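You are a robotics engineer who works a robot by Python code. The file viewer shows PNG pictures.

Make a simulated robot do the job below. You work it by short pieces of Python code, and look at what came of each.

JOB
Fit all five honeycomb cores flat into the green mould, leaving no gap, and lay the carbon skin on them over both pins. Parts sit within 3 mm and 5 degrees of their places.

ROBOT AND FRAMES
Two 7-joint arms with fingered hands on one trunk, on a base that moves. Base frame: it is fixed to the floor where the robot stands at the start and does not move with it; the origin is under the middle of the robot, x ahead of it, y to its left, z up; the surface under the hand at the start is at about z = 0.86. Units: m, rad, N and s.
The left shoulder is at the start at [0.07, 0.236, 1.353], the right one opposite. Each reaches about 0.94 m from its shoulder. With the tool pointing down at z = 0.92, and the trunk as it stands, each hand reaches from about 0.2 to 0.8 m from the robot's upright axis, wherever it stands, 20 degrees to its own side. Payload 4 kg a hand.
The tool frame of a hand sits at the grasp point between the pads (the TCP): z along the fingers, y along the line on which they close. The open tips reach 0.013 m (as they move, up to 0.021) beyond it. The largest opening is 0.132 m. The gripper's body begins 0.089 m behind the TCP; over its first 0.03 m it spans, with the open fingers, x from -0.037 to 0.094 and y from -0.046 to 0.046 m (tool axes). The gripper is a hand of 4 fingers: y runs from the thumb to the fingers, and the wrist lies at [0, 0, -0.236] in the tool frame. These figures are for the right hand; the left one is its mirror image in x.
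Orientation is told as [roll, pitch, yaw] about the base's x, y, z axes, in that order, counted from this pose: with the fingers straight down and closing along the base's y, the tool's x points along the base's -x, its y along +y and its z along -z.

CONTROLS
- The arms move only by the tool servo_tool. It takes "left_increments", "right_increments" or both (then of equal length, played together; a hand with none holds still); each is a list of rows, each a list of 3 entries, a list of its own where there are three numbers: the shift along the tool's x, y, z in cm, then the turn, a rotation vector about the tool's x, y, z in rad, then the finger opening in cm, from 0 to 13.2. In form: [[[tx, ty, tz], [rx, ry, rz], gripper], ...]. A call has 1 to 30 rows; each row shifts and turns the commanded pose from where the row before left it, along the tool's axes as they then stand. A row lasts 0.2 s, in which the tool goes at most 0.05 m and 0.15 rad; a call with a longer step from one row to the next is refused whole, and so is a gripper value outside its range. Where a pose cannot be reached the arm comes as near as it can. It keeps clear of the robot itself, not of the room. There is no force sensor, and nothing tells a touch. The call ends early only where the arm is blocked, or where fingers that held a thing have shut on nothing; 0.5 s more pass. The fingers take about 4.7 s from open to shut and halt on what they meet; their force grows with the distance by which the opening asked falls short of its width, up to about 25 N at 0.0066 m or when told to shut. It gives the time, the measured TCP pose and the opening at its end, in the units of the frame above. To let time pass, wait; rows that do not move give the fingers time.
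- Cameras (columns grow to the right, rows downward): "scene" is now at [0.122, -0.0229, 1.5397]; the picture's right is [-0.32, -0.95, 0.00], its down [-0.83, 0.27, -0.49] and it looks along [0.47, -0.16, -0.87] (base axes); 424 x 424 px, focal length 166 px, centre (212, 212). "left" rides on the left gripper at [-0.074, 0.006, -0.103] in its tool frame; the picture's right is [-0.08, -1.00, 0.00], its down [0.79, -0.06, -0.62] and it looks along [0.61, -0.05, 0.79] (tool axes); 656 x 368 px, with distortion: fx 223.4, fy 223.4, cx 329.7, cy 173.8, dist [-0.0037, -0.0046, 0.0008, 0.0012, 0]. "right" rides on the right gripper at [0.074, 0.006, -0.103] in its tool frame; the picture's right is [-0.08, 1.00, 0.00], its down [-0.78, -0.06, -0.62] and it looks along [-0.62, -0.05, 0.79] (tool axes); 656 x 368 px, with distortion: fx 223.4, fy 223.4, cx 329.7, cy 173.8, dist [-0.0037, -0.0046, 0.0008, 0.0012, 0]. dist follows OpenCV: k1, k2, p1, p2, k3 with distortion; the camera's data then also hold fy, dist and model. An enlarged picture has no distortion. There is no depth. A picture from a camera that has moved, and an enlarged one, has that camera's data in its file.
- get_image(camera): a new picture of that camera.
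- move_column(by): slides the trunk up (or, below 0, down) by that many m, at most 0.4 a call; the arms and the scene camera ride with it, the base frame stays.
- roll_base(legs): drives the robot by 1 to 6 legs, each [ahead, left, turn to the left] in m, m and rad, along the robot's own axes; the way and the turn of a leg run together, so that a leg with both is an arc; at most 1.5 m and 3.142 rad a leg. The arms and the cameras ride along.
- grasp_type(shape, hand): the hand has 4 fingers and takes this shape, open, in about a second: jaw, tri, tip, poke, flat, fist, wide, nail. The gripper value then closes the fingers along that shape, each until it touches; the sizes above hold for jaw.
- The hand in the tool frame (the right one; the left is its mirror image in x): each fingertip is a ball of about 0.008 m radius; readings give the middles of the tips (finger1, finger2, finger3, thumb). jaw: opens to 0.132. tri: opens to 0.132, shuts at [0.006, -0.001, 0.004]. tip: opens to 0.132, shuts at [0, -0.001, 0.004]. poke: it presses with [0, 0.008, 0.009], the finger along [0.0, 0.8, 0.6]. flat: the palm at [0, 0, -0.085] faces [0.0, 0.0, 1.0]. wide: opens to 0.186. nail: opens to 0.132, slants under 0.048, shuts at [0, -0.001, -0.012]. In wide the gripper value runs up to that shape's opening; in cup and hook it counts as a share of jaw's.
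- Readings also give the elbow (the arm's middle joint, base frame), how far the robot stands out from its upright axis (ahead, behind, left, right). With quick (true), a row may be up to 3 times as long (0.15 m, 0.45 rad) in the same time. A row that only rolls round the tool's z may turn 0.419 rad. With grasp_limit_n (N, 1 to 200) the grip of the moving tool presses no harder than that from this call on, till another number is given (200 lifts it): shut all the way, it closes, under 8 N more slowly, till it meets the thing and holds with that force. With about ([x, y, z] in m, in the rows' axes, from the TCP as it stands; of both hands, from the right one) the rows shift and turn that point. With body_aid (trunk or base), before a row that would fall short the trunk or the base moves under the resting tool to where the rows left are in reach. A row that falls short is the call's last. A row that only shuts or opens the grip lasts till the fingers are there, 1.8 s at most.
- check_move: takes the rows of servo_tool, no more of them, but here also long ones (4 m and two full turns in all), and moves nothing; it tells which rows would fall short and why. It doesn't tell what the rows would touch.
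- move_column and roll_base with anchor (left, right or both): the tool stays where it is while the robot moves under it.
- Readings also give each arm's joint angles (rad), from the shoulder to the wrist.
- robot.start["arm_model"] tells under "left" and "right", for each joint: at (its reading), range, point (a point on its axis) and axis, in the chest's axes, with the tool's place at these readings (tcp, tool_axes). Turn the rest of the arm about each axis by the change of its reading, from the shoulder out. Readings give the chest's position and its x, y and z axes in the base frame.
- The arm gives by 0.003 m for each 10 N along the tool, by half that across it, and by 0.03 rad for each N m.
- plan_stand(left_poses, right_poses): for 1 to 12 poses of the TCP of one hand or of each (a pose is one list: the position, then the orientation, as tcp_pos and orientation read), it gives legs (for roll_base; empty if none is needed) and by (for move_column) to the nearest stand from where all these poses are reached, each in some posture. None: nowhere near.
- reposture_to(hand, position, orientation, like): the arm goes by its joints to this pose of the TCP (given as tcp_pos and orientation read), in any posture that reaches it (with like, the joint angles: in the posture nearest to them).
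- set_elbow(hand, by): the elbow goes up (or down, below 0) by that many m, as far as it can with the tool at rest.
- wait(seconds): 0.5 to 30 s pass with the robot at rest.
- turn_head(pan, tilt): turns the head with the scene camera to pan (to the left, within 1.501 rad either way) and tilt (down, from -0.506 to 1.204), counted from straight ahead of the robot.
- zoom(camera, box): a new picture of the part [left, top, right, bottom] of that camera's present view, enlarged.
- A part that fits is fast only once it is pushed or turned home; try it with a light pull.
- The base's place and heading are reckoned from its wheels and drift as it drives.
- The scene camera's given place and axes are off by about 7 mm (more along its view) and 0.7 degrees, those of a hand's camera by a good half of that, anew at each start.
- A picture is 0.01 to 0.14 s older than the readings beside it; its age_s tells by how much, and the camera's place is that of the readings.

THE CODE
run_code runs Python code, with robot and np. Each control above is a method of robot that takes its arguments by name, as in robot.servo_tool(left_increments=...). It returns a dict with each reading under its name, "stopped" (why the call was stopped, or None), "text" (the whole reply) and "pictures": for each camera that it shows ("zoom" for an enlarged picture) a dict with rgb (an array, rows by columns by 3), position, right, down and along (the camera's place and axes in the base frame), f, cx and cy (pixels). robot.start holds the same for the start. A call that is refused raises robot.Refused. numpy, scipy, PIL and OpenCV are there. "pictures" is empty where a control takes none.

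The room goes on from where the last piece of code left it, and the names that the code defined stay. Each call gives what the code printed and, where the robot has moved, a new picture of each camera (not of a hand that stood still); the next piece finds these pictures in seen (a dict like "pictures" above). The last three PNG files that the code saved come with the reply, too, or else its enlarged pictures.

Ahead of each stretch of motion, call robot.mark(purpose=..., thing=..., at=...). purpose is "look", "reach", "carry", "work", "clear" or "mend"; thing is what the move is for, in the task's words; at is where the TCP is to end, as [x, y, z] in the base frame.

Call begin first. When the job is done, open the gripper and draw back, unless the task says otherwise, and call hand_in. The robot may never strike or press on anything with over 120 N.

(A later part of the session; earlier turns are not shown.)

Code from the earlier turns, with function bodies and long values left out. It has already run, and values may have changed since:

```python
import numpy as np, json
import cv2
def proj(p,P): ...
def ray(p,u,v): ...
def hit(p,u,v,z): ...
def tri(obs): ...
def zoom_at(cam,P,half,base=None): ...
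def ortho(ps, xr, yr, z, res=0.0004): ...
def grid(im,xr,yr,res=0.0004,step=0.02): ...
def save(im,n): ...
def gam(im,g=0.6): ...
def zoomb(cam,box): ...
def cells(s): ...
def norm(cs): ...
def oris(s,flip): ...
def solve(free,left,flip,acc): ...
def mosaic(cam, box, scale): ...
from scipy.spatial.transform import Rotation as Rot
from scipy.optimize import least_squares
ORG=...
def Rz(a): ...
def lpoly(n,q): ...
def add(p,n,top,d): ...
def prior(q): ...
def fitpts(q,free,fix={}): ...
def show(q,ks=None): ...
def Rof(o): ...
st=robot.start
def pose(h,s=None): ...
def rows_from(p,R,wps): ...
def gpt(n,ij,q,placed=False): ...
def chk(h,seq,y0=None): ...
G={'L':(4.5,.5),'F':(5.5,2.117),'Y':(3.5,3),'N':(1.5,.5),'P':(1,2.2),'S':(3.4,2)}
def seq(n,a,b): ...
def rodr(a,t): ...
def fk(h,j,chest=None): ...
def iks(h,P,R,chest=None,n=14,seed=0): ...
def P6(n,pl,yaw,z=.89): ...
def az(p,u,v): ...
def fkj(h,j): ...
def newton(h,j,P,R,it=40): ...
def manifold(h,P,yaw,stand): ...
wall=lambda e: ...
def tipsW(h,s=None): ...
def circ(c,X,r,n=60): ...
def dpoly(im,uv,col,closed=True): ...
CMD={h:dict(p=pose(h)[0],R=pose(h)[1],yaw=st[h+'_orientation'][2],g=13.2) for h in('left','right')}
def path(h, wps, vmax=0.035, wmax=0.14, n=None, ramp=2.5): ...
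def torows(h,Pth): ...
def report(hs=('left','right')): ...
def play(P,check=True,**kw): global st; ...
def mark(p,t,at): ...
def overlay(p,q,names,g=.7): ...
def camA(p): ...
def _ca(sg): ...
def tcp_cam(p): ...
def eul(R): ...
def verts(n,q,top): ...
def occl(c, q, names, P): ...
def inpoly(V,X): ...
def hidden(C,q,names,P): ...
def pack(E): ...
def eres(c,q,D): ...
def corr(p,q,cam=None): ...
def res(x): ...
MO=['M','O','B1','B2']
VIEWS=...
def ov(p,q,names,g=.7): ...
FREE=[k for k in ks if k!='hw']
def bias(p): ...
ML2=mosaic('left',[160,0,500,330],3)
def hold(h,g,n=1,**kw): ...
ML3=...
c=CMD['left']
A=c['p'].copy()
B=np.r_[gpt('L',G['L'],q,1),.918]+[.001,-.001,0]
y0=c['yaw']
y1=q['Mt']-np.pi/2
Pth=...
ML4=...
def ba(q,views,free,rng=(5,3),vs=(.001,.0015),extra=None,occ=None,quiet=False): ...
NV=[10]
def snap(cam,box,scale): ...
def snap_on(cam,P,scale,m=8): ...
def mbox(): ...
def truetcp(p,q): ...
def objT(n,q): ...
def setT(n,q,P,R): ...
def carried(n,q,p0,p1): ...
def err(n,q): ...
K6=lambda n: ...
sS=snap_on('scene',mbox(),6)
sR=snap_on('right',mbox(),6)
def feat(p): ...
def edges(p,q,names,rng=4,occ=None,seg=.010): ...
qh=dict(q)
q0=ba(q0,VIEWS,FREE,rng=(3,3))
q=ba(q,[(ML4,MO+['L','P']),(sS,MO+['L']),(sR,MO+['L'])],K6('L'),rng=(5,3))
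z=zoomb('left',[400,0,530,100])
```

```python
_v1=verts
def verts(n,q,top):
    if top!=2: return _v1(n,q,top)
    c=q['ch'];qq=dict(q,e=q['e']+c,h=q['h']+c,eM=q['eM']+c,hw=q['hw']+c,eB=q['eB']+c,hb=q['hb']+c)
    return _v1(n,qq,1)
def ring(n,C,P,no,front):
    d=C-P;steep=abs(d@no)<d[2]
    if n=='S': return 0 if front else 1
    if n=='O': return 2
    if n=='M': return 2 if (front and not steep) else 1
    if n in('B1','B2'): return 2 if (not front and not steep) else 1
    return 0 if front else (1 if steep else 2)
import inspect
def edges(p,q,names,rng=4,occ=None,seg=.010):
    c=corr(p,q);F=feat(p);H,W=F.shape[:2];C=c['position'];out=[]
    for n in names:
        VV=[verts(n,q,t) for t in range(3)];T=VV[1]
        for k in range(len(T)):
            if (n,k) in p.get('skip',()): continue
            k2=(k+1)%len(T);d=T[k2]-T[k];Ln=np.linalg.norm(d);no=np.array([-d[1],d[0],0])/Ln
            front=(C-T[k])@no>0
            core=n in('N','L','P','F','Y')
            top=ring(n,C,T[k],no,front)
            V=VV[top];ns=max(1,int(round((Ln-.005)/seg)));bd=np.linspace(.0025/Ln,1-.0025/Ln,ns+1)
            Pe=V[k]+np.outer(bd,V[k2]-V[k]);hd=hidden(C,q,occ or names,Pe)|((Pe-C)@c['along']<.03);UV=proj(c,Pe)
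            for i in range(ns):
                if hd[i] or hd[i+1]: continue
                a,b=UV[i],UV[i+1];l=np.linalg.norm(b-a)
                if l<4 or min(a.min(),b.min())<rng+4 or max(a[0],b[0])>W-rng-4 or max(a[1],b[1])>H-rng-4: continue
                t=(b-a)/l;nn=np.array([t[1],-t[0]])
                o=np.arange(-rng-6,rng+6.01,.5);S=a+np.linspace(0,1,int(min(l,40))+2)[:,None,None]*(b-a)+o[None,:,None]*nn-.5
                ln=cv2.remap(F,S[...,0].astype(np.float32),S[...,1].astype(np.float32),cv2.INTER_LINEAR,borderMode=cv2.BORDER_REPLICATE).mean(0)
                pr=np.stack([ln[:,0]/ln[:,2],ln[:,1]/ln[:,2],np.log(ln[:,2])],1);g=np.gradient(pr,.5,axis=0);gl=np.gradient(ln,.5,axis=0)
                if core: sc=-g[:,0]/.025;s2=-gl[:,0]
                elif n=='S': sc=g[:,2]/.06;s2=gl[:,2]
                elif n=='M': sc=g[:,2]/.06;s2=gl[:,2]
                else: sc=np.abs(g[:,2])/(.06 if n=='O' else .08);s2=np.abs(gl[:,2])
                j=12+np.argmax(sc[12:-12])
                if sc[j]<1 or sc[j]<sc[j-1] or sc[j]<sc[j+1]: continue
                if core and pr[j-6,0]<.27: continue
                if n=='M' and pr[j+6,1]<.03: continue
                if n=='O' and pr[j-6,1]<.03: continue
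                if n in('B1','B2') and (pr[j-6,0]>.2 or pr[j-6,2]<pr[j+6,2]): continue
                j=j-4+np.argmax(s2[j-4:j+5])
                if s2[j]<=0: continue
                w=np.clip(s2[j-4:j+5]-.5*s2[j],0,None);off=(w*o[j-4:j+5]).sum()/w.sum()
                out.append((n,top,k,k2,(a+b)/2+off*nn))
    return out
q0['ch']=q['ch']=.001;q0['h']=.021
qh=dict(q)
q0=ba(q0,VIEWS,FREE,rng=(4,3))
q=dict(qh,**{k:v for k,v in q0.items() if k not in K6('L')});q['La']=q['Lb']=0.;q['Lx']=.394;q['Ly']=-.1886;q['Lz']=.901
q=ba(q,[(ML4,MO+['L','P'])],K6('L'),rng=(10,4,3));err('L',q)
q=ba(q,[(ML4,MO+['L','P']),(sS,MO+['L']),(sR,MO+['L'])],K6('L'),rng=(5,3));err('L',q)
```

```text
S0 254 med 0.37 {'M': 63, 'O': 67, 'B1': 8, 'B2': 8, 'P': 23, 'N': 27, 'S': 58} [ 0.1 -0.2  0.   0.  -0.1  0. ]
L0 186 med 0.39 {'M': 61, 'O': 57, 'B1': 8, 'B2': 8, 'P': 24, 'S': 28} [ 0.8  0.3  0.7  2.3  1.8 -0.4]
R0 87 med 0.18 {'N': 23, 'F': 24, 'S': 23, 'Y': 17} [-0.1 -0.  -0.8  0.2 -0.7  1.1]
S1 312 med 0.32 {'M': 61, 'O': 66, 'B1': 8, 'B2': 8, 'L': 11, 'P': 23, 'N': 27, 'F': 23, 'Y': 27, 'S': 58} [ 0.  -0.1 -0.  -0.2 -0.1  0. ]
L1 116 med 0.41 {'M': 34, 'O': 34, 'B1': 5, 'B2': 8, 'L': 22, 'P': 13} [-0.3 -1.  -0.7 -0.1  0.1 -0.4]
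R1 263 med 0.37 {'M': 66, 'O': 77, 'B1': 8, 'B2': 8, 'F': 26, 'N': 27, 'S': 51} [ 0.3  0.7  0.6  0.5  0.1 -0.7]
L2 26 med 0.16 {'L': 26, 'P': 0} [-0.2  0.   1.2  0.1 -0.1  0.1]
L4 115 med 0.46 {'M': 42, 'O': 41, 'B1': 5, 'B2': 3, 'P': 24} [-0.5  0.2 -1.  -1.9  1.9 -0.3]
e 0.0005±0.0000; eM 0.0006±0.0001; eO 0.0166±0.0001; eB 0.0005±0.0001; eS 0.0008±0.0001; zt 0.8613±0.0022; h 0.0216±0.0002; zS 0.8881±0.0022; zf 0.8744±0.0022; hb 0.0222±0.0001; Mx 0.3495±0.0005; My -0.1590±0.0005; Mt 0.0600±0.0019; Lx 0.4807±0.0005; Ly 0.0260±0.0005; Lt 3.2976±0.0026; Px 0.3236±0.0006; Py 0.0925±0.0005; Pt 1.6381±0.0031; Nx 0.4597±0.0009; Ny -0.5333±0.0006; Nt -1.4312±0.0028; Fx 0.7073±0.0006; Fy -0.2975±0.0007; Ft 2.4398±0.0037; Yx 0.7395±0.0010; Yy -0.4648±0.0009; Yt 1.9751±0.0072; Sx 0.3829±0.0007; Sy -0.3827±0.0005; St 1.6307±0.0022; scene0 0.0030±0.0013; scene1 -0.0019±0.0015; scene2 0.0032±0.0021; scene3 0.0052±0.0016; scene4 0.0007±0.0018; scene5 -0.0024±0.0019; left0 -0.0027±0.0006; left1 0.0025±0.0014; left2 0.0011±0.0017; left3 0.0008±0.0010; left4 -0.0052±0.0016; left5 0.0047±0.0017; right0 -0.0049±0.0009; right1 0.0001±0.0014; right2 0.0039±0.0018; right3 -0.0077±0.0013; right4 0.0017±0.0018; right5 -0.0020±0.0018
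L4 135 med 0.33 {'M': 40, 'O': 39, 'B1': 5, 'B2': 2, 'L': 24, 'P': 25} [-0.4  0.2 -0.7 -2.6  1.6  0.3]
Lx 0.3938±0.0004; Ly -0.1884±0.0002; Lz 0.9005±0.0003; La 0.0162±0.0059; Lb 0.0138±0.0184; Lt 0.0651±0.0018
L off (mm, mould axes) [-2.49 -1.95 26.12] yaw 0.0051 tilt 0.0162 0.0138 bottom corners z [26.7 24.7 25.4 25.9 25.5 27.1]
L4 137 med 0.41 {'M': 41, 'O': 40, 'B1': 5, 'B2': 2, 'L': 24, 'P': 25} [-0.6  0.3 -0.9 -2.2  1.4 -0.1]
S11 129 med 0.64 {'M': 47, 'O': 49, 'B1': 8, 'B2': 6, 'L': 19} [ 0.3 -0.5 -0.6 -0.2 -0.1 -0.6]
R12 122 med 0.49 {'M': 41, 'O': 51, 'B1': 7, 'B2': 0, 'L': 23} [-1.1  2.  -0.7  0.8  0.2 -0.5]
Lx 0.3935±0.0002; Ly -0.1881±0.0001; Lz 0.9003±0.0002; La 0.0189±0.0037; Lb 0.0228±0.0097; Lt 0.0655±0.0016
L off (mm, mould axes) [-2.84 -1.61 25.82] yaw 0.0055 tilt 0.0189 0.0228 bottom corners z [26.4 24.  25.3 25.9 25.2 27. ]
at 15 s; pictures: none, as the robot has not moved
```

```python
q0['ch']=q['ch']=0.
q0=ba(q0,VIEWS,FREE,rng=(4,3),quiet=True)
q=dict(q,**{k:v for k,v in q0.items() if k not in K6('L')})
def tiltprior(n,s=.02): return lambda qq:[qq[n+'a']/s,qq[n+'b']/s]
q=ba(q,[(ML4,MO+['L','P']),(sS,MO+['L']),(sR,MO+['L'])],K6('L'),rng=(5,3),extra=tiltprior('L'),quiet=True);err('L',q)
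def target(h,n,p,zrel,tg=.7,off=(0,0),dyaw=0):
    # command that takes the held part n to its place, its bottom zrel over the mould floor
    P,R=objT(n,q);Pt=np.r_[gpt(n,ORG[n],q,1),q['zf']+zrel]+Rz(q['Mt'])@[off[0],off[1],0]
    dt=(q['Mt']+dyaw-q[n+'t']+np.pi)%(2*np.pi)-np.pi
    D=Rz(dt)@cv2.Rodrigues(-tg*np.array([q[n+'a'],q[n+'b'],0.]))[0]
    T,_=truetcp(p,q);c=CMD[h];pn=c['p']+(Pt+D@(T-P))-T;yaw=c['yaw']+dt
    return (pn,yaw,c['g'],Rot.from_matrix(D@c['R']@Rof([0,0,yaw]).T).as_rotvec())
HB={'left':[160,0,656,330],'right':[0,0,560,330]}
def measure(h,n,p0,others=(),inm=(),box=None,extra_names=()):
    global q
    p=snap(h,box or HB[h],3);occ=MO+[n]+list(inm);loc=(truetcp(p0,q),objT(n,q))
    def carry():
        (P0,Ra),(P,R)=loc;P1,R1=truetcp(p,q);setT(n,q,P1+R1@Ra.T@(P-P0),R1@Ra.T@R)
    carry();vs=[(p,MO+list(extra_names))]+[(snap_on(c,mbox(),6),MO) for c in others]
    q=ba(q,vs,[],rng=(12,6,3),vs=(.0015,.002),occ=occ,quiet=True);carry()
    q=ba(q,[(v,ns+[n]) for v,ns in vs],K6(n),rng=(8,4,3),extra=tiltprior(n),occ=occ);err(n,q)
    print('true tcp',truetcp(p,q)[0],'minus cmd',truetcp(p,q)[0]-CMD[h]['p'])
    for (v,ns),f in zip(vs,'abc'): save(ov(v,q,ns+[n]),f+'.png')
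    return p
w=target('left','L',ML4,.0240);print(w)
play({'left':path('left',[w],ramp=1.5)})
pL=measure('left','L',ML4,['right','scene'],extra_names=['P'])
```

```text
L off (mm, mould axes) [-2.72 -1.52 25.45] yaw 0.0050 tilt 0.0214 0.0254 bottom corners z [26.1 23.4 24.8 25.5 24.7 26.8]
(array([ 0.399 , -0.1872,  0.9166]), np.float64(-1.516929847986692), np.float64(0.0), array([-0.0151, -0.0177, -0.    ]))
t 15.8 stopped None chest [0.0055, -0.003, 1.3525]
left tcp [0.3974, -0.189, 0.9174] cmd [ 0.399  -0.1872  0.9166] ori [0.022, -0.012, -1.52] yawcmd -1.517 w 0.0261 
  j [1.6, -0.393, -2.018, 1.347, -1.121, 0.096, -2.899] elbow [0.3786, 0.0741, 1.3485] wall 0.783 
  tips [[-0.0224, 0.0207, 0.0041], [-0.0003, 0.02, 0.0048], [0.0236, 0.0196, 0.0048], [0.0003, -0.0221, 0.0028]]
Traceback (most recent call last):
  File "code25", line 28, in <module>
    pL=measure('left','L',ML4,['right','scene'],extra_names=['P'])
  File "code25", line 20, in measure
    carry();vs=[(p,MO+list(extra_names))]+[(snap_on(c,mbox(),6),MO) for c in others]
    ~~~~~^^
  File "code25", line 19, in carry
    (P0,Ra),(P,R)=loc;P1,R1=truetcp(p,q);setT(n,q,P1+R1@Ra.T@(P-P0),R1@Ra.T@R)
                            ~~~~~~~^^^^^
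  File "code22", line 32, in truetcp
    P,R=tcp_cam(p);d=np.array([q.get(p['id']+'_%d'%i,0) for i in range(6)]);D=cv2.Rodrigues(d[3:])[0]
                                                                              ~~~~~~~~~~~~~^^^^^^^
cv2.error: OpenCV(4.12.0) /io/opencv/modules/calib3d/src/calibration_base.cpp:151: error: (-210:Unsupported format or combination of formats) The matrices must have 32f or 64f data type in function 'Rodrigues'
at 16 s; pictures: scene, 169_zoom.png, 170_zoom.png, 171_zoom.png
```

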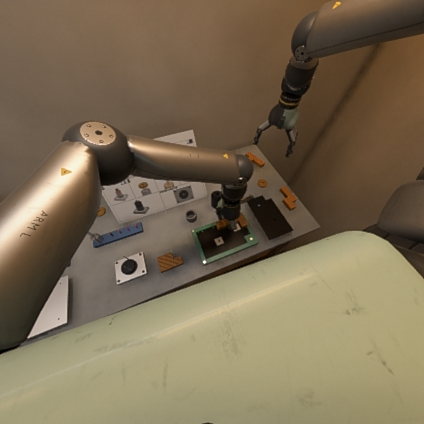

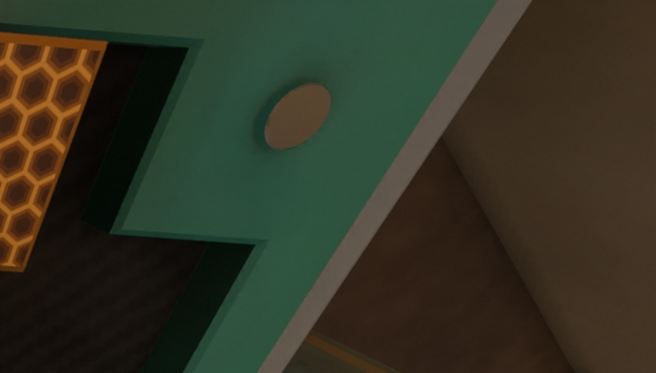

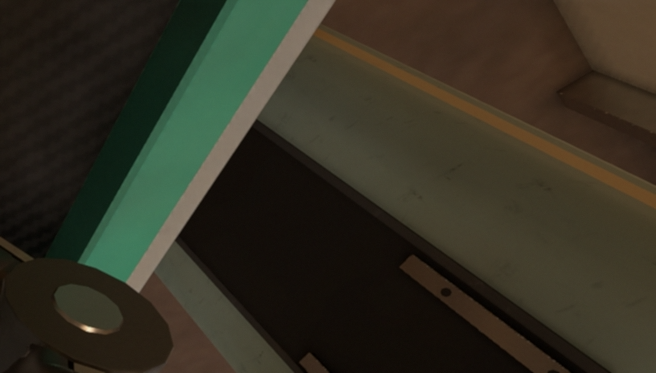

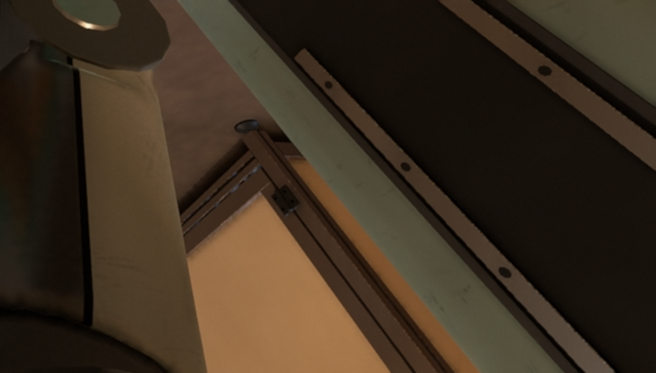

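```python
def truetcp(p,q):
    P,R=tcp_cam(p);d=np.array([q.get(p['id']+'_%d'%i,0) for i in range(6)],float);D=cv2.Rodrigues(d[3:])[0]
    return p['position']+d[:3]+D@(P-p['position']),D@R
pL=measure('left','L',ML4,['right','scene'],extra_names=['P'])
```

```text
L14 127 med 0.27 {'M': 32, 'O': 40, 'B1': 4, 'B2': 2, 'P': 25, 'L': 24} [-1.2  0.6 -0.2 -0.1  2.7 -0.7]
R15 118 med 0.13 {'M': 38, 'O': 51, 'B1': 6, 'B2': 0, 'L': 23} [ 0.1  0.8  0.6  0.6 -0.4 -0.2]
S16 136 med 0.73 {'M': 47, 'O': 55, 'B1': 8, 'B2': 6, 'L': 20} [ 0.4 -0.3 -0.7  0.   0.1 -0.3]
Lx 0.3957±0.0002; Ly -0.1865±0.0001; Lz 0.8982±0.0002; La 0.0078±0.0033; Lb 0.0096±0.0088; Lt 0.0550±0.0015
L off (mm, mould axes) [-0.43 -0.19 23.67] yaw -0.0046 tilt 0.0078 0.0096 bottom corners z [23.9 22.9 23.5 23.7 23.4 24.2]
true tcp [ 0.396  -0.1883  0.917 ] minus cmd [-0.003  -0.0011  0.0005]
at 16 s; pictures: a.png, b.png, c.png
```

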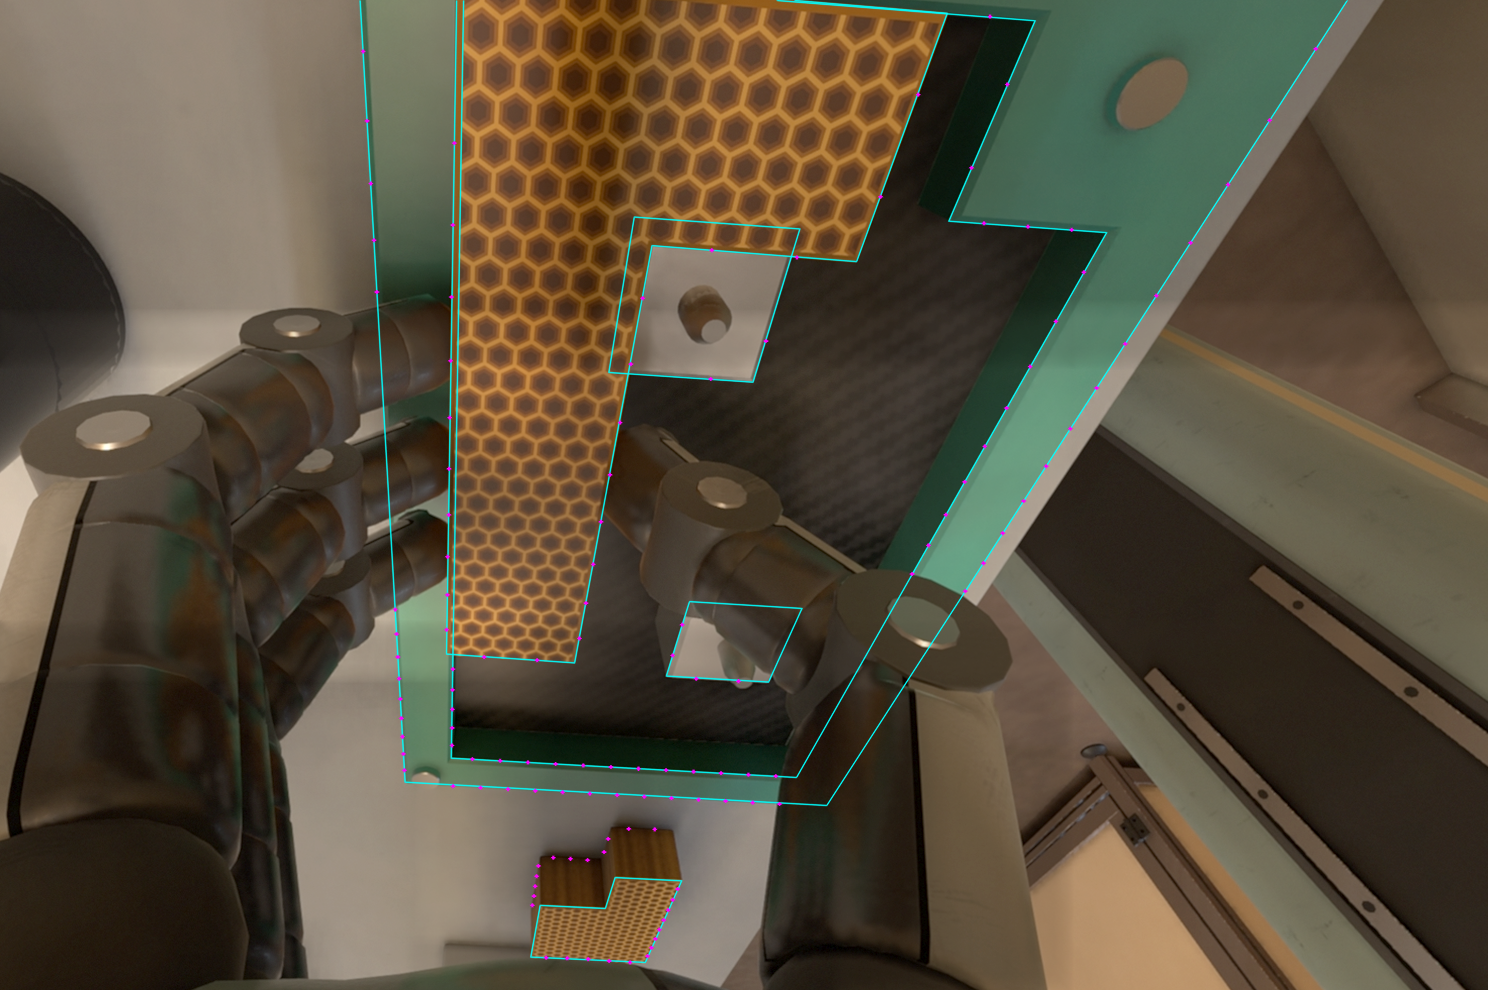

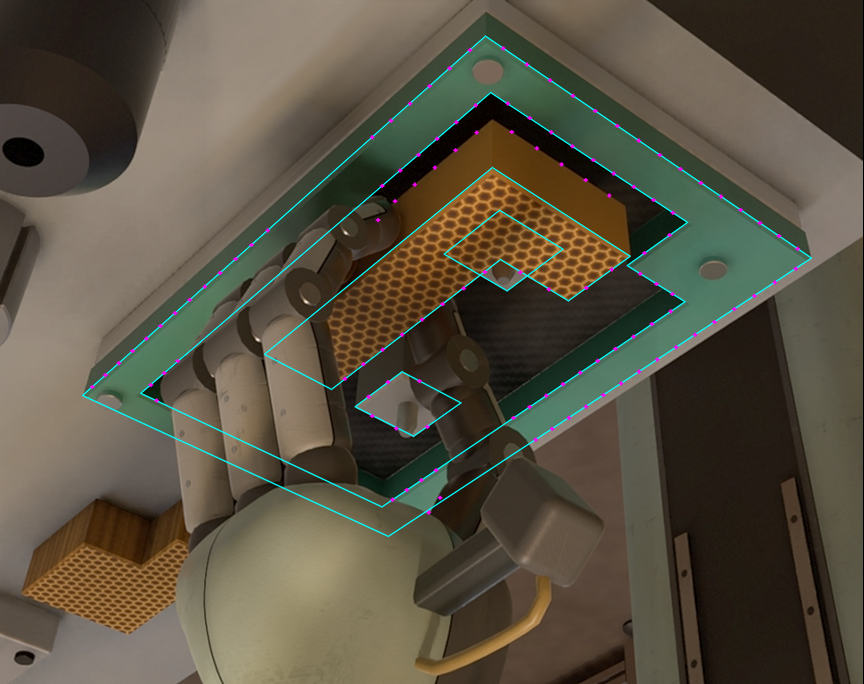

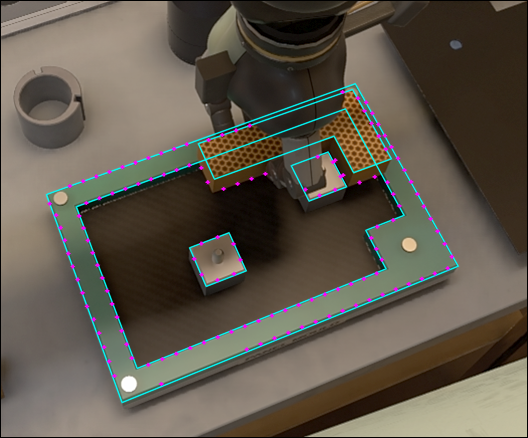

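```python
w1=target('left','L',pL,.022,tg=0,dyaw=-.002);w=target('left','L',pL,.0065,tg=0,dyaw=-.002)
mark('carry','L-shaped honeycomb core',w[0])
play({'left':path('left',[w1,w],vmax=.004,ramp=2)})
pL=measure('left','L',pL,['right'],extra_names=['P'])
```

```text
t 17.4 stopped None chest [0.0052, -0.0034, 1.3526]
left tcp [0.3969, -0.1886, 0.9019] cmd [ 0.3994 -0.187   0.8994] ori [0.024, -0.012, -1.519] yawcmd -1.514 w 0.0261 
  j [1.573, -0.401, -2.047, 1.323, -1.1, 0.086, -2.911] elbow [0.3741, 0.0757, 1.3363] wall 0.783 
  tips [[-0.0224, 0.0207, 0.0041], [-0.0003, 0.02, 0.0048], [0.0222, 0.0187, 0.0047], [0.0003, -0.0221, 0.0028]]
L17 119 med 0.25 {'M': 32, 'O': 36, 'B1': 5, 'B2': 4, 'P': 18, 'L': 24} [ 0.3 -0.3  0.9  1.5 -0.6  1.3]
R18 96 med 0.13 {'M': 32, 'O': 43, 'B1': 7, 'B2': 2, 'L': 12} [ 0.1  0.7  0.6  0.7 -0.3 -0.2]
Lx 0.3969±0.0002; Ly -0.1860±0.0002; Lz 0.8834±0.0002; La 0.0050±0.0041; Lb -0.0047±0.0113; Lt 0.0574±0.0016
L off (mm, mould axes) [0.75 0.17 8.86] yaw -0.0022 tilt 0.0050 -0.0047 bottom corners z [9.1 8.6 8.3 8.4 8.6 9. ]
true tcp [ 0.3969 -0.1878  0.9019] minus cmd [-0.0025 -0.0008  0.0024]
at 17 s; pictures: scene, left, a.png, b.png
```

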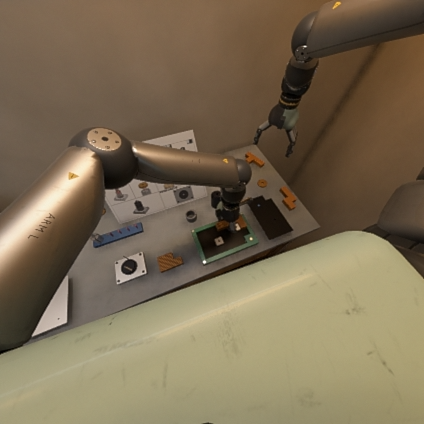

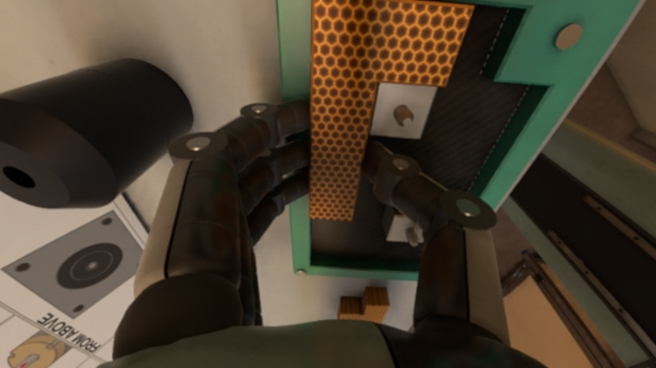

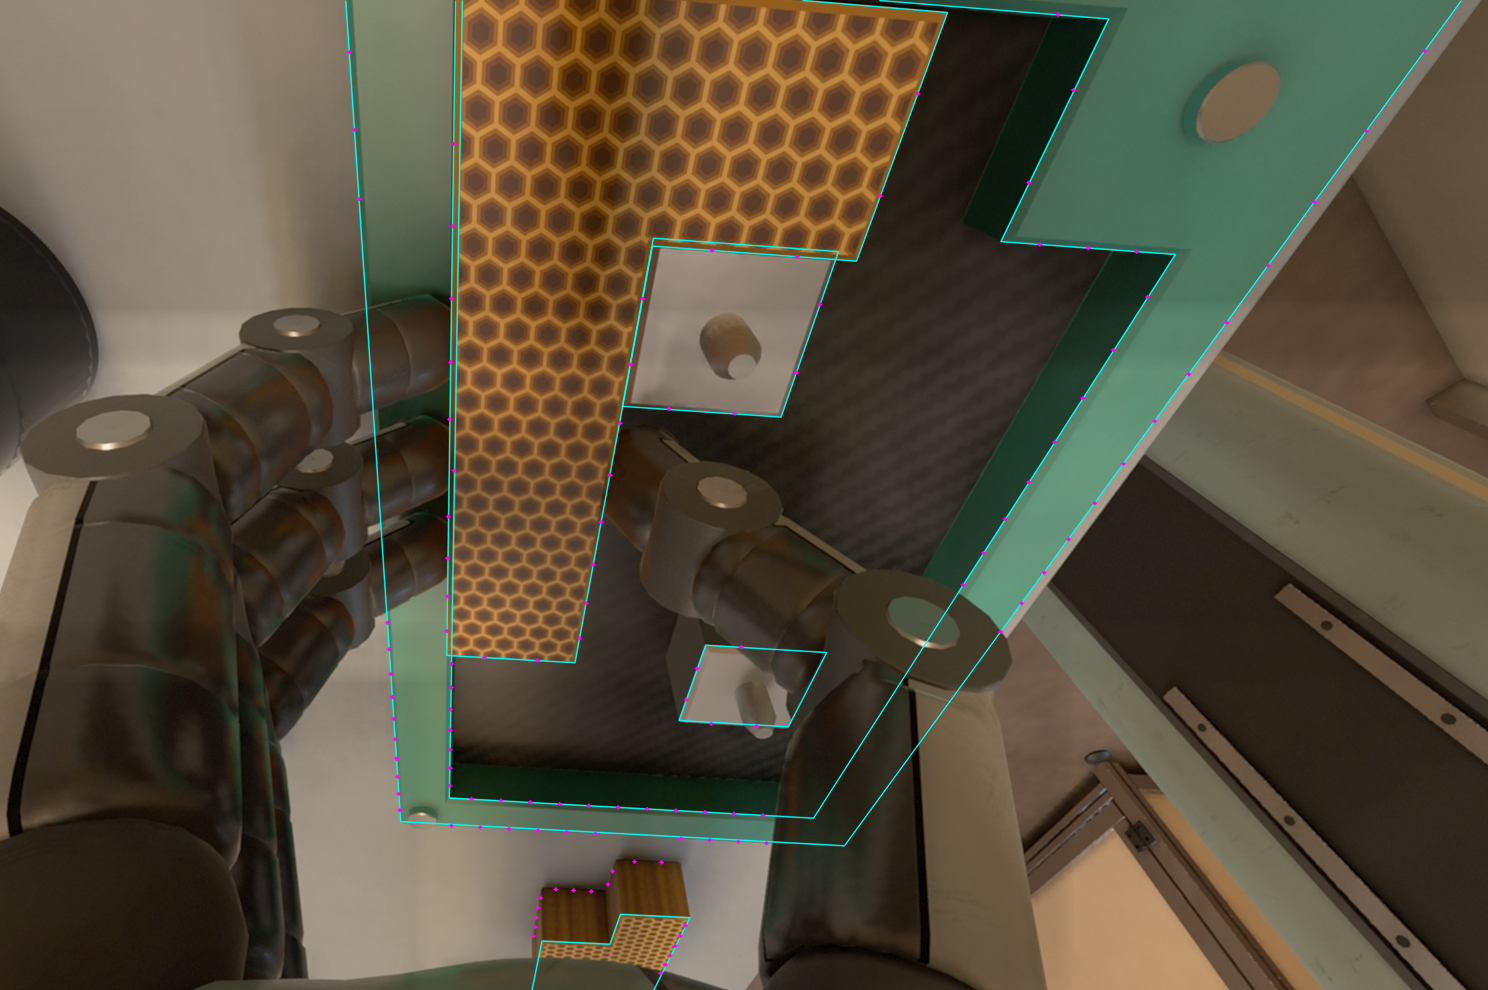

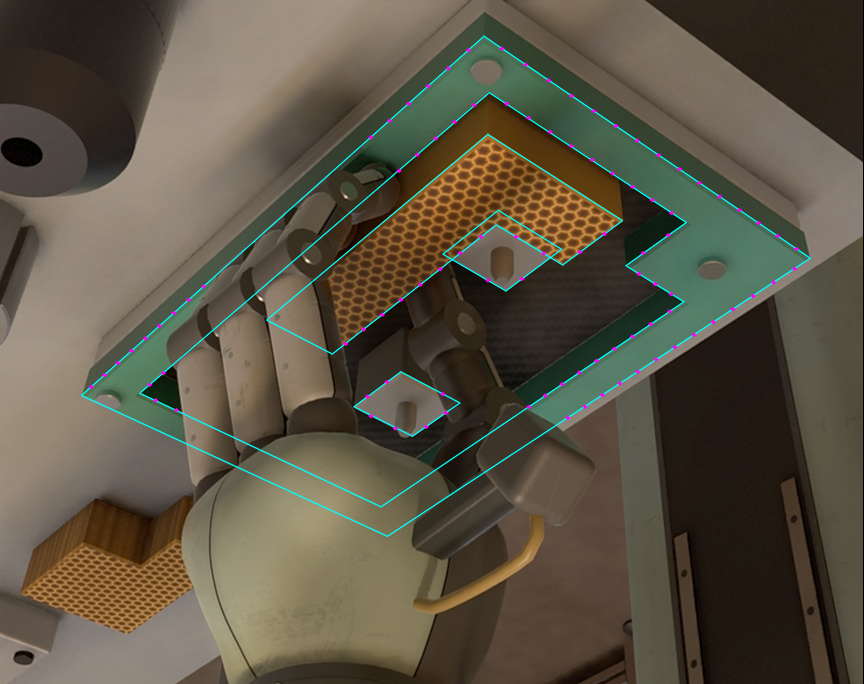

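```python
mark('clear','L-shaped honeycomb core',CMD['left']['p'])
hold('left',3.9)
def seated(n,cams,inm=(),z0=0.):
    global q
    setT(n,q,np.r_[gpt(n,ORG[n],q,1),q['zf']+z0],Rz(q['Mt']));occ=MO+[n]+list(inm)
    vs=[(snap(c[0],HB[c[0]],3) if isinstance(c,tuple) else snap_on(c,mbox(),6),MO) for c in cams]
    q=ba(q,vs,[],rng=(12,6,3),vs=(.0015,.002),occ=occ,quiet=True)
    q=ba(q,[(v,ns+[n]) for v,ns in vs],K6(n),rng=(8,4,3),extra=tiltprior(n),occ=occ);err(n,q)
    for (v,ns),f in zip(vs,'abc'): save(ov(v,q,ns+[n]),f+'.png')
    return vs[0][0]
pL=seated('L',[('left',),'right']);print(truetcp(pL,q)[0])
```

```text
t 18.9 stopped None chest [0.0049, -0.0032, 1.3525]
left tcp [0.3965, -0.1881, 0.9017] cmd [ 0.3994 -0.187   0.8994] ori [0.024, -0.011, -1.519] yawcmd -1.514 w 0.042 
  j [1.573, -0.401, -2.047, 1.323, -1.101, 0.086, -2.909] elbow [0.3741, 0.0757, 1.3363] wall 0.783 
  tips [[-0.0227, 0.0304, 0.0054], [0.0011, 0.0294, 0.0048], [0.0228, 0.0286, 0.0058], [0.0002, -0.0292, 0.0041]]
L19 102 med 0.39 {'M': 34, 'O': 37, 'B1': 5, 'B2': 4, 'L': 22} [ 0.2 -0.1  1.1  0.2 -0.8  1. ]
R20 100 med 0.13 {'M': 32, 'O': 41, 'B1': 7, 'B2': 8, 'L': 12} [ 0.1  0.7  0.5  0.5 -0.2 -0.3]
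Lx 0.3964±0.0003; Ly -0.1862±0.0002; Lz 0.8756±0.0003; La -0.0052±0.0047; Lb -0.0018±0.0133; Lt 0.0547±0.0018
L off (mm, mould axes) [0.22 0.05 1.11] yaw -0.0049 tilt -0.0052 -0.0018 bottom corners z [0.9 1.5 1.4 1.3 1.3 0.9]
[ 0.3964 -0.1872  0.9017]
at 19 s; pictures: scene, left, a.png, b.png
```

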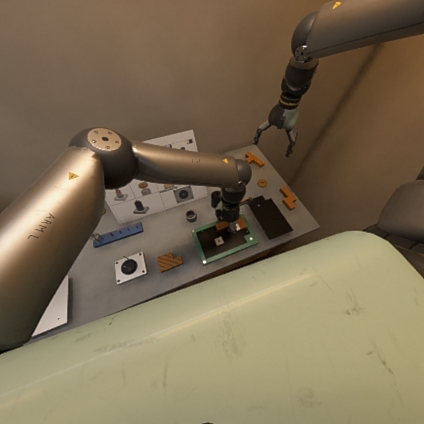

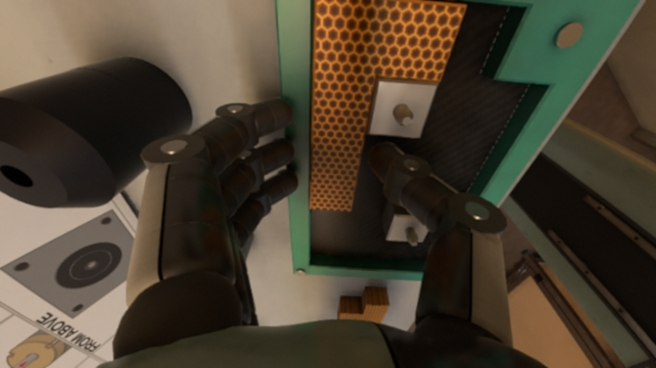

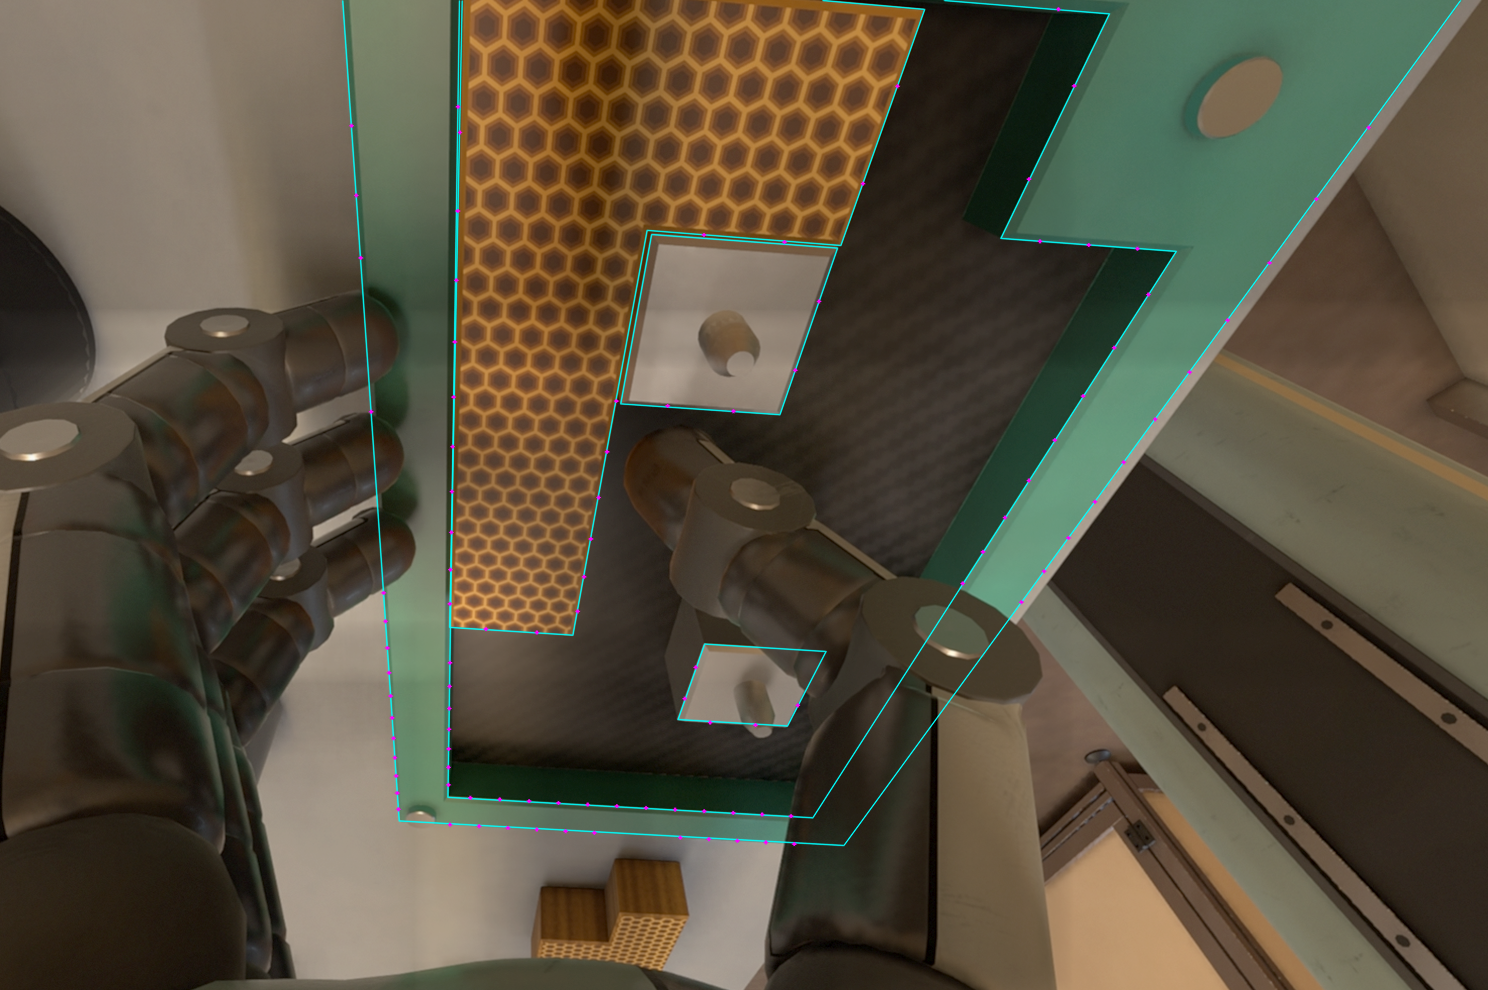

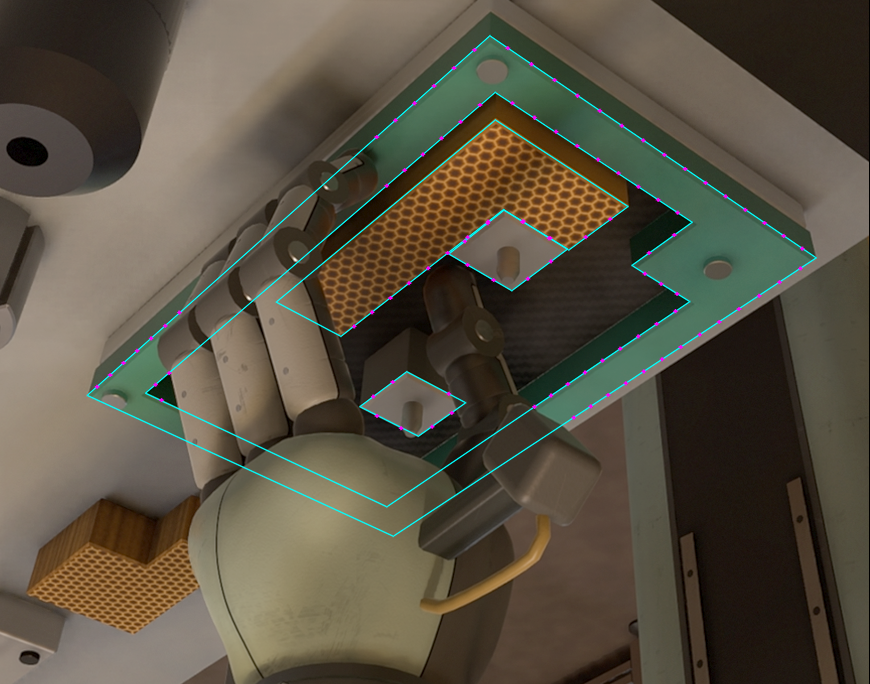

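```python
def tipov(p,tips=None):
    h=p['cam'];P,R=truetcp(p,q);c=corr(p,q);im=gam(p['rgb'],.6).copy()
    for X in np.array(tips if tips is not None else st[h+'_fingertips']): dpoly(im,circ(c,P+R@X,.008),(0,255,0))
    return im
im=tipov(pL,[[-.023,.0304,.005],[0,.0294,.005],[.023,.0286,.005],[0,-.0292,.0035]]);save(cv2.resize(im[250:650,200:850],None,fx=2,fy=2,interpolation=cv2.INTER_CUBIC),'t.png')
G['P']=(.883,2.5)
c=CMD['left'];A=c['p'].copy();B=np.r_[gpt('P',G['P'],q),.905]-[-.001,.001,0];y1=q['Pt']-np.pi/2
mark('reach','P-shaped honeycomb core',B)
if play({'left':path('left',[(A+[0,.001,.035],c['yaw']+.02,4.5),((A+B)/2+[0,0,.05],(c['yaw']+y1)/2,7.5),(B+[0,-.004,.018],y1-.03,10.2),(B,y1,10.4)],n=17)}):
    pL=snap('left',[100,0,656,330],3)
    q=ba(q,[(pL,MO+['P'])],[],rng=(12,6,3),vs=(.0015,.002));print(truetcp(pL,q)[0],truetcp(pL,q)[0]-CMD['left']['p'],gpt('P',G['P'],q),eul(truetcp(pL,q)[1]))
    save(ov(pL,q,MO+['P']),'a.png')
```

```text
t 22.8 stopped None chest [0.0054, -0.0016, 1.3549]
left tcp [0.3206, 0.0776, 0.9059] cmd [0.3223 0.076  0.905 ] ori [0.006, 0.003, 0.065] yawcmd 0.068 w 0.0998 
  j [1.517, 0.337, -2.032, 2.203, -1.208, -0.321, -1.257] elbow [0.4051, 0.3236, 1.3247] wall 1.015 
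  tips [[-0.0224, 0.059, 0.005], [-0.0002, 0.0584, 0.0054], [0.0223, 0.0591, 0.0048], [0.0001, -0.0603, 0.0037]]
L21 72 med 0.26 {'M': 25, 'O': 21, 'B1': 2, 'B2': 0, 'P': 24} [-1.1 -0.6  0.9 -0.5  0.6 -0.4]

[0.3193 0.0754 0.9064] [-0.003  -0.0006  0.0014] [0.3213 0.077 ] [ 0.0037 -0.0004  0.065 ]
at 23 s; pictures: scene, left, t.png, a.png
```

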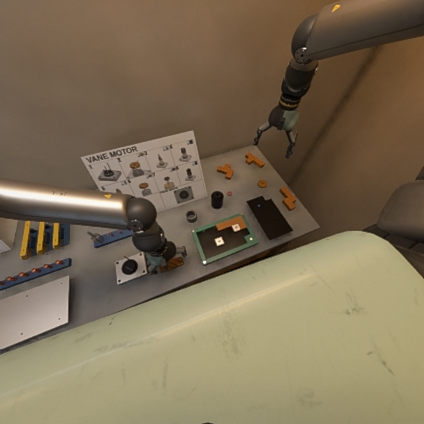

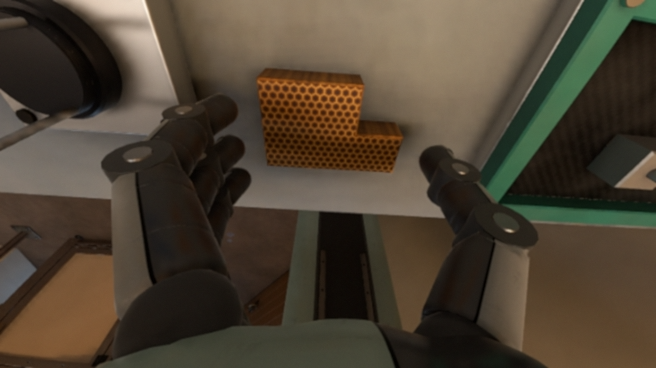

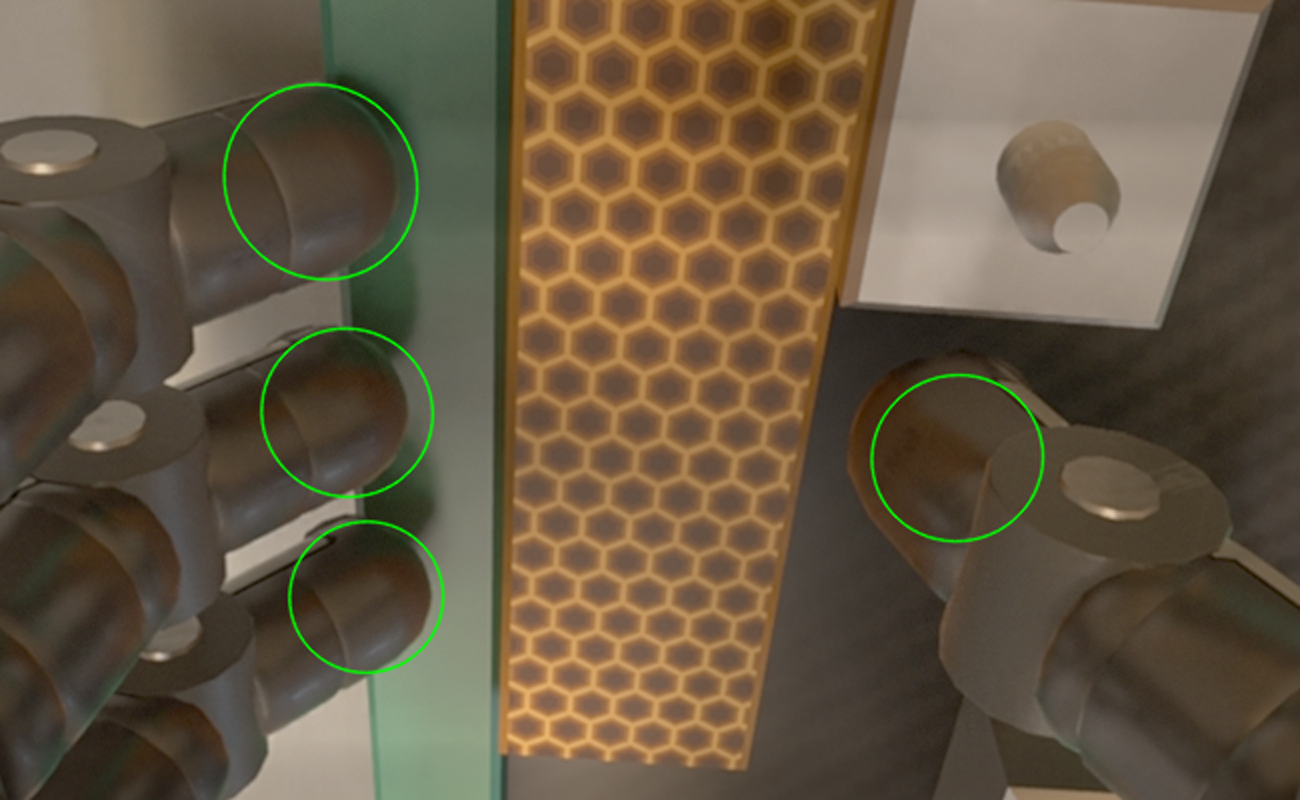

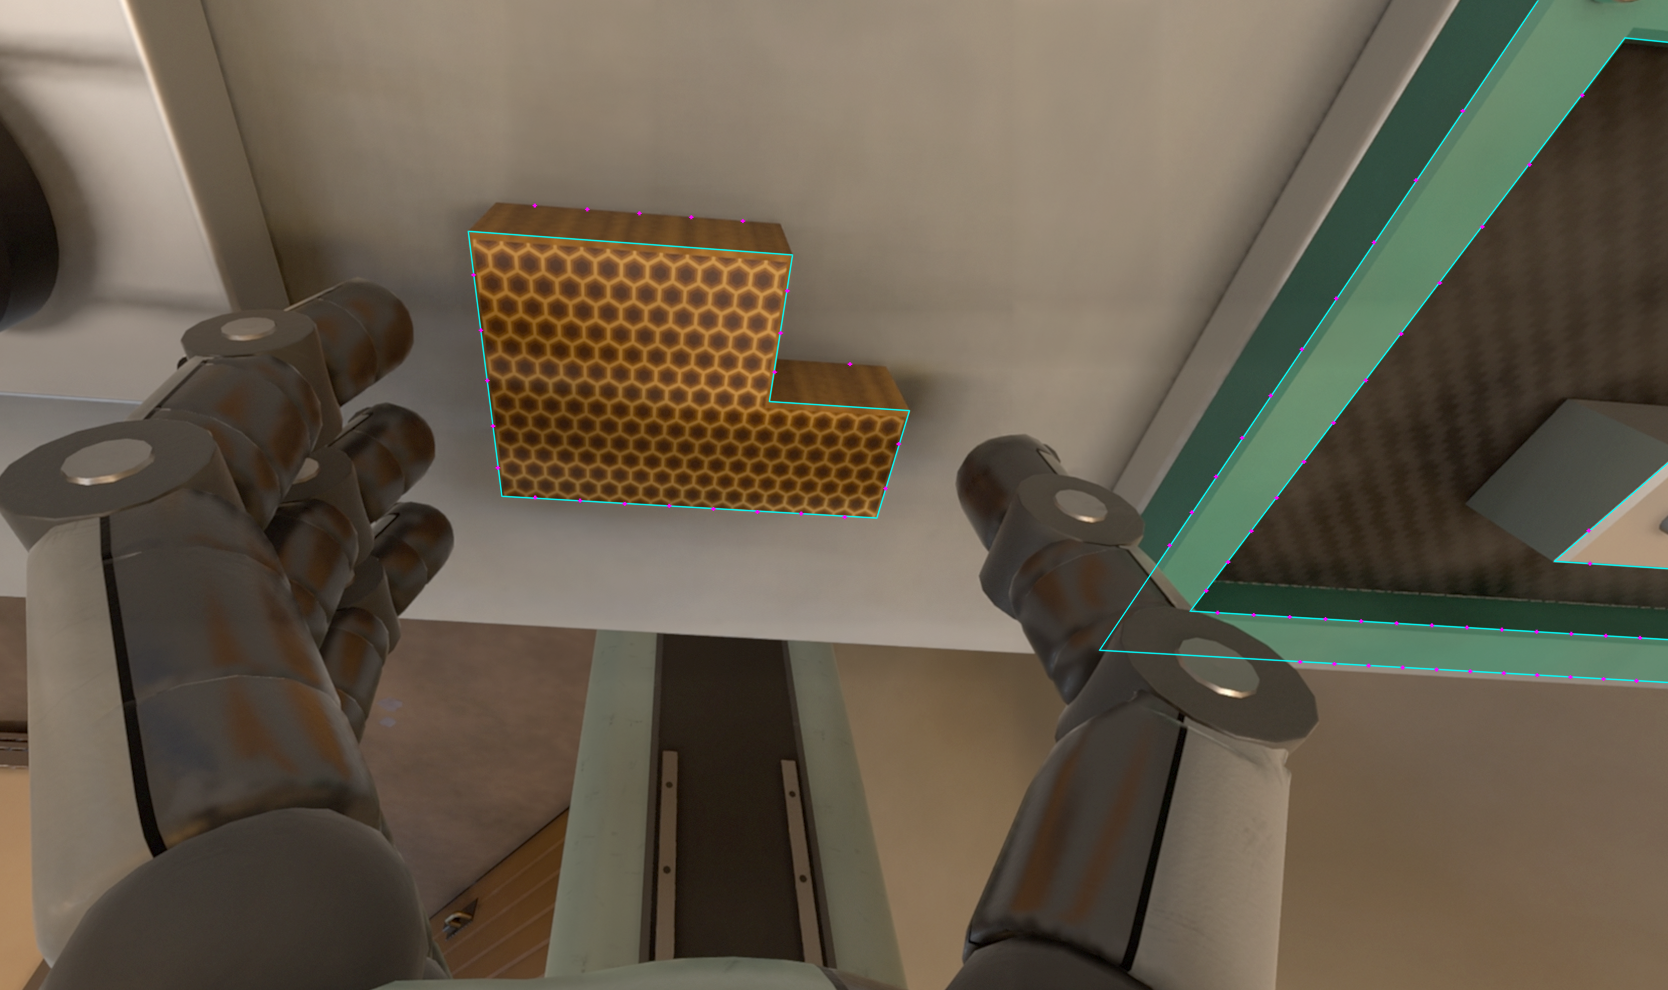

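```python
B=np.r_[gpt('P',G['P'],q),.8812]-[-.0026,-.0005,.0014]
mark('reach','P-shaped honeycomb core',B)
play({'left':path('left',[(B,q['Pt']-np.pi/2+.002,10.0)],vmax=.012,ramp=2)})
pL=snap('left',[100,0,656,330],3)
q=ba(q,[(pL,MO+['P'])],[],rng=(12,6,3),vs=(.0015,.002));T,R=truetcp(pL,q);d=R.T@(np.r_[gpt('P',G['P'],q),q['zt']+q['h']]-T);print('grip point in tool frame',d)
if abs(d[0])<.0015 and abs(d[1])<.003 and -.004<d[2]<0:
    hold('left',0,grasp_limit_n=12)
    p2=snap('left',[100,0,656,330],3);save(overlay(p2,q,['P']),'a.png')
else: save(ov(pL,q,['P']),'a.png')
```

```text
t 24.0 stopped None chest [0.0054, -0.0015, 1.3549]
left tcp [0.3218, 0.0777, 0.8803] cmd [0.3239 0.0775 0.8798] ori [0.006, 0.003, 0.065] yawcmd 0.070 w 0.1012 
  j [1.466, 0.335, -2.063, 2.147, -1.173, -0.367, -1.314] elbow [0.4049, 0.3236, 1.3057] wall 1.015 
  tips [[-0.0224, 0.059, 0.005], [0.0009, 0.0574, 0.0056], [0.0231, 0.0576, 0.0048], [0.0001, -0.0603, 0.0037]]
L22 58 med 0.64 {'M': 16, 'O': 18, 'B1': 0, 'B2': 0, 'P': 24} [-0.6 -0.2 -0.6  2.2 -0.9 -0. ]

grip point in tool frame [-0.0008  0.0002 -0.0012]
t 25.7 stopped None chest [0.0054, -0.0016, 1.3549]
left tcp [0.3219, 0.0777, 0.8805] cmd [0.3239 0.0775 0.8798] ori [0.006, 0.003, 0.065] yawcmd 0.070 w 0.0806 
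  j [1.466, 0.335, -2.063, 2.149, -1.173, -0.367, -1.314] elbow [0.4049, 0.3236, 1.3057] wall 1.015 
  tips [[-0.0233, 0.0476, 0.0048], [0.0, 0.0467, 0.0053], [0.0229, 0.0474, 0.0052], [-0.0001, -0.0537, 0.003]]
at 26 s; pictures: scene, left, a.png
```

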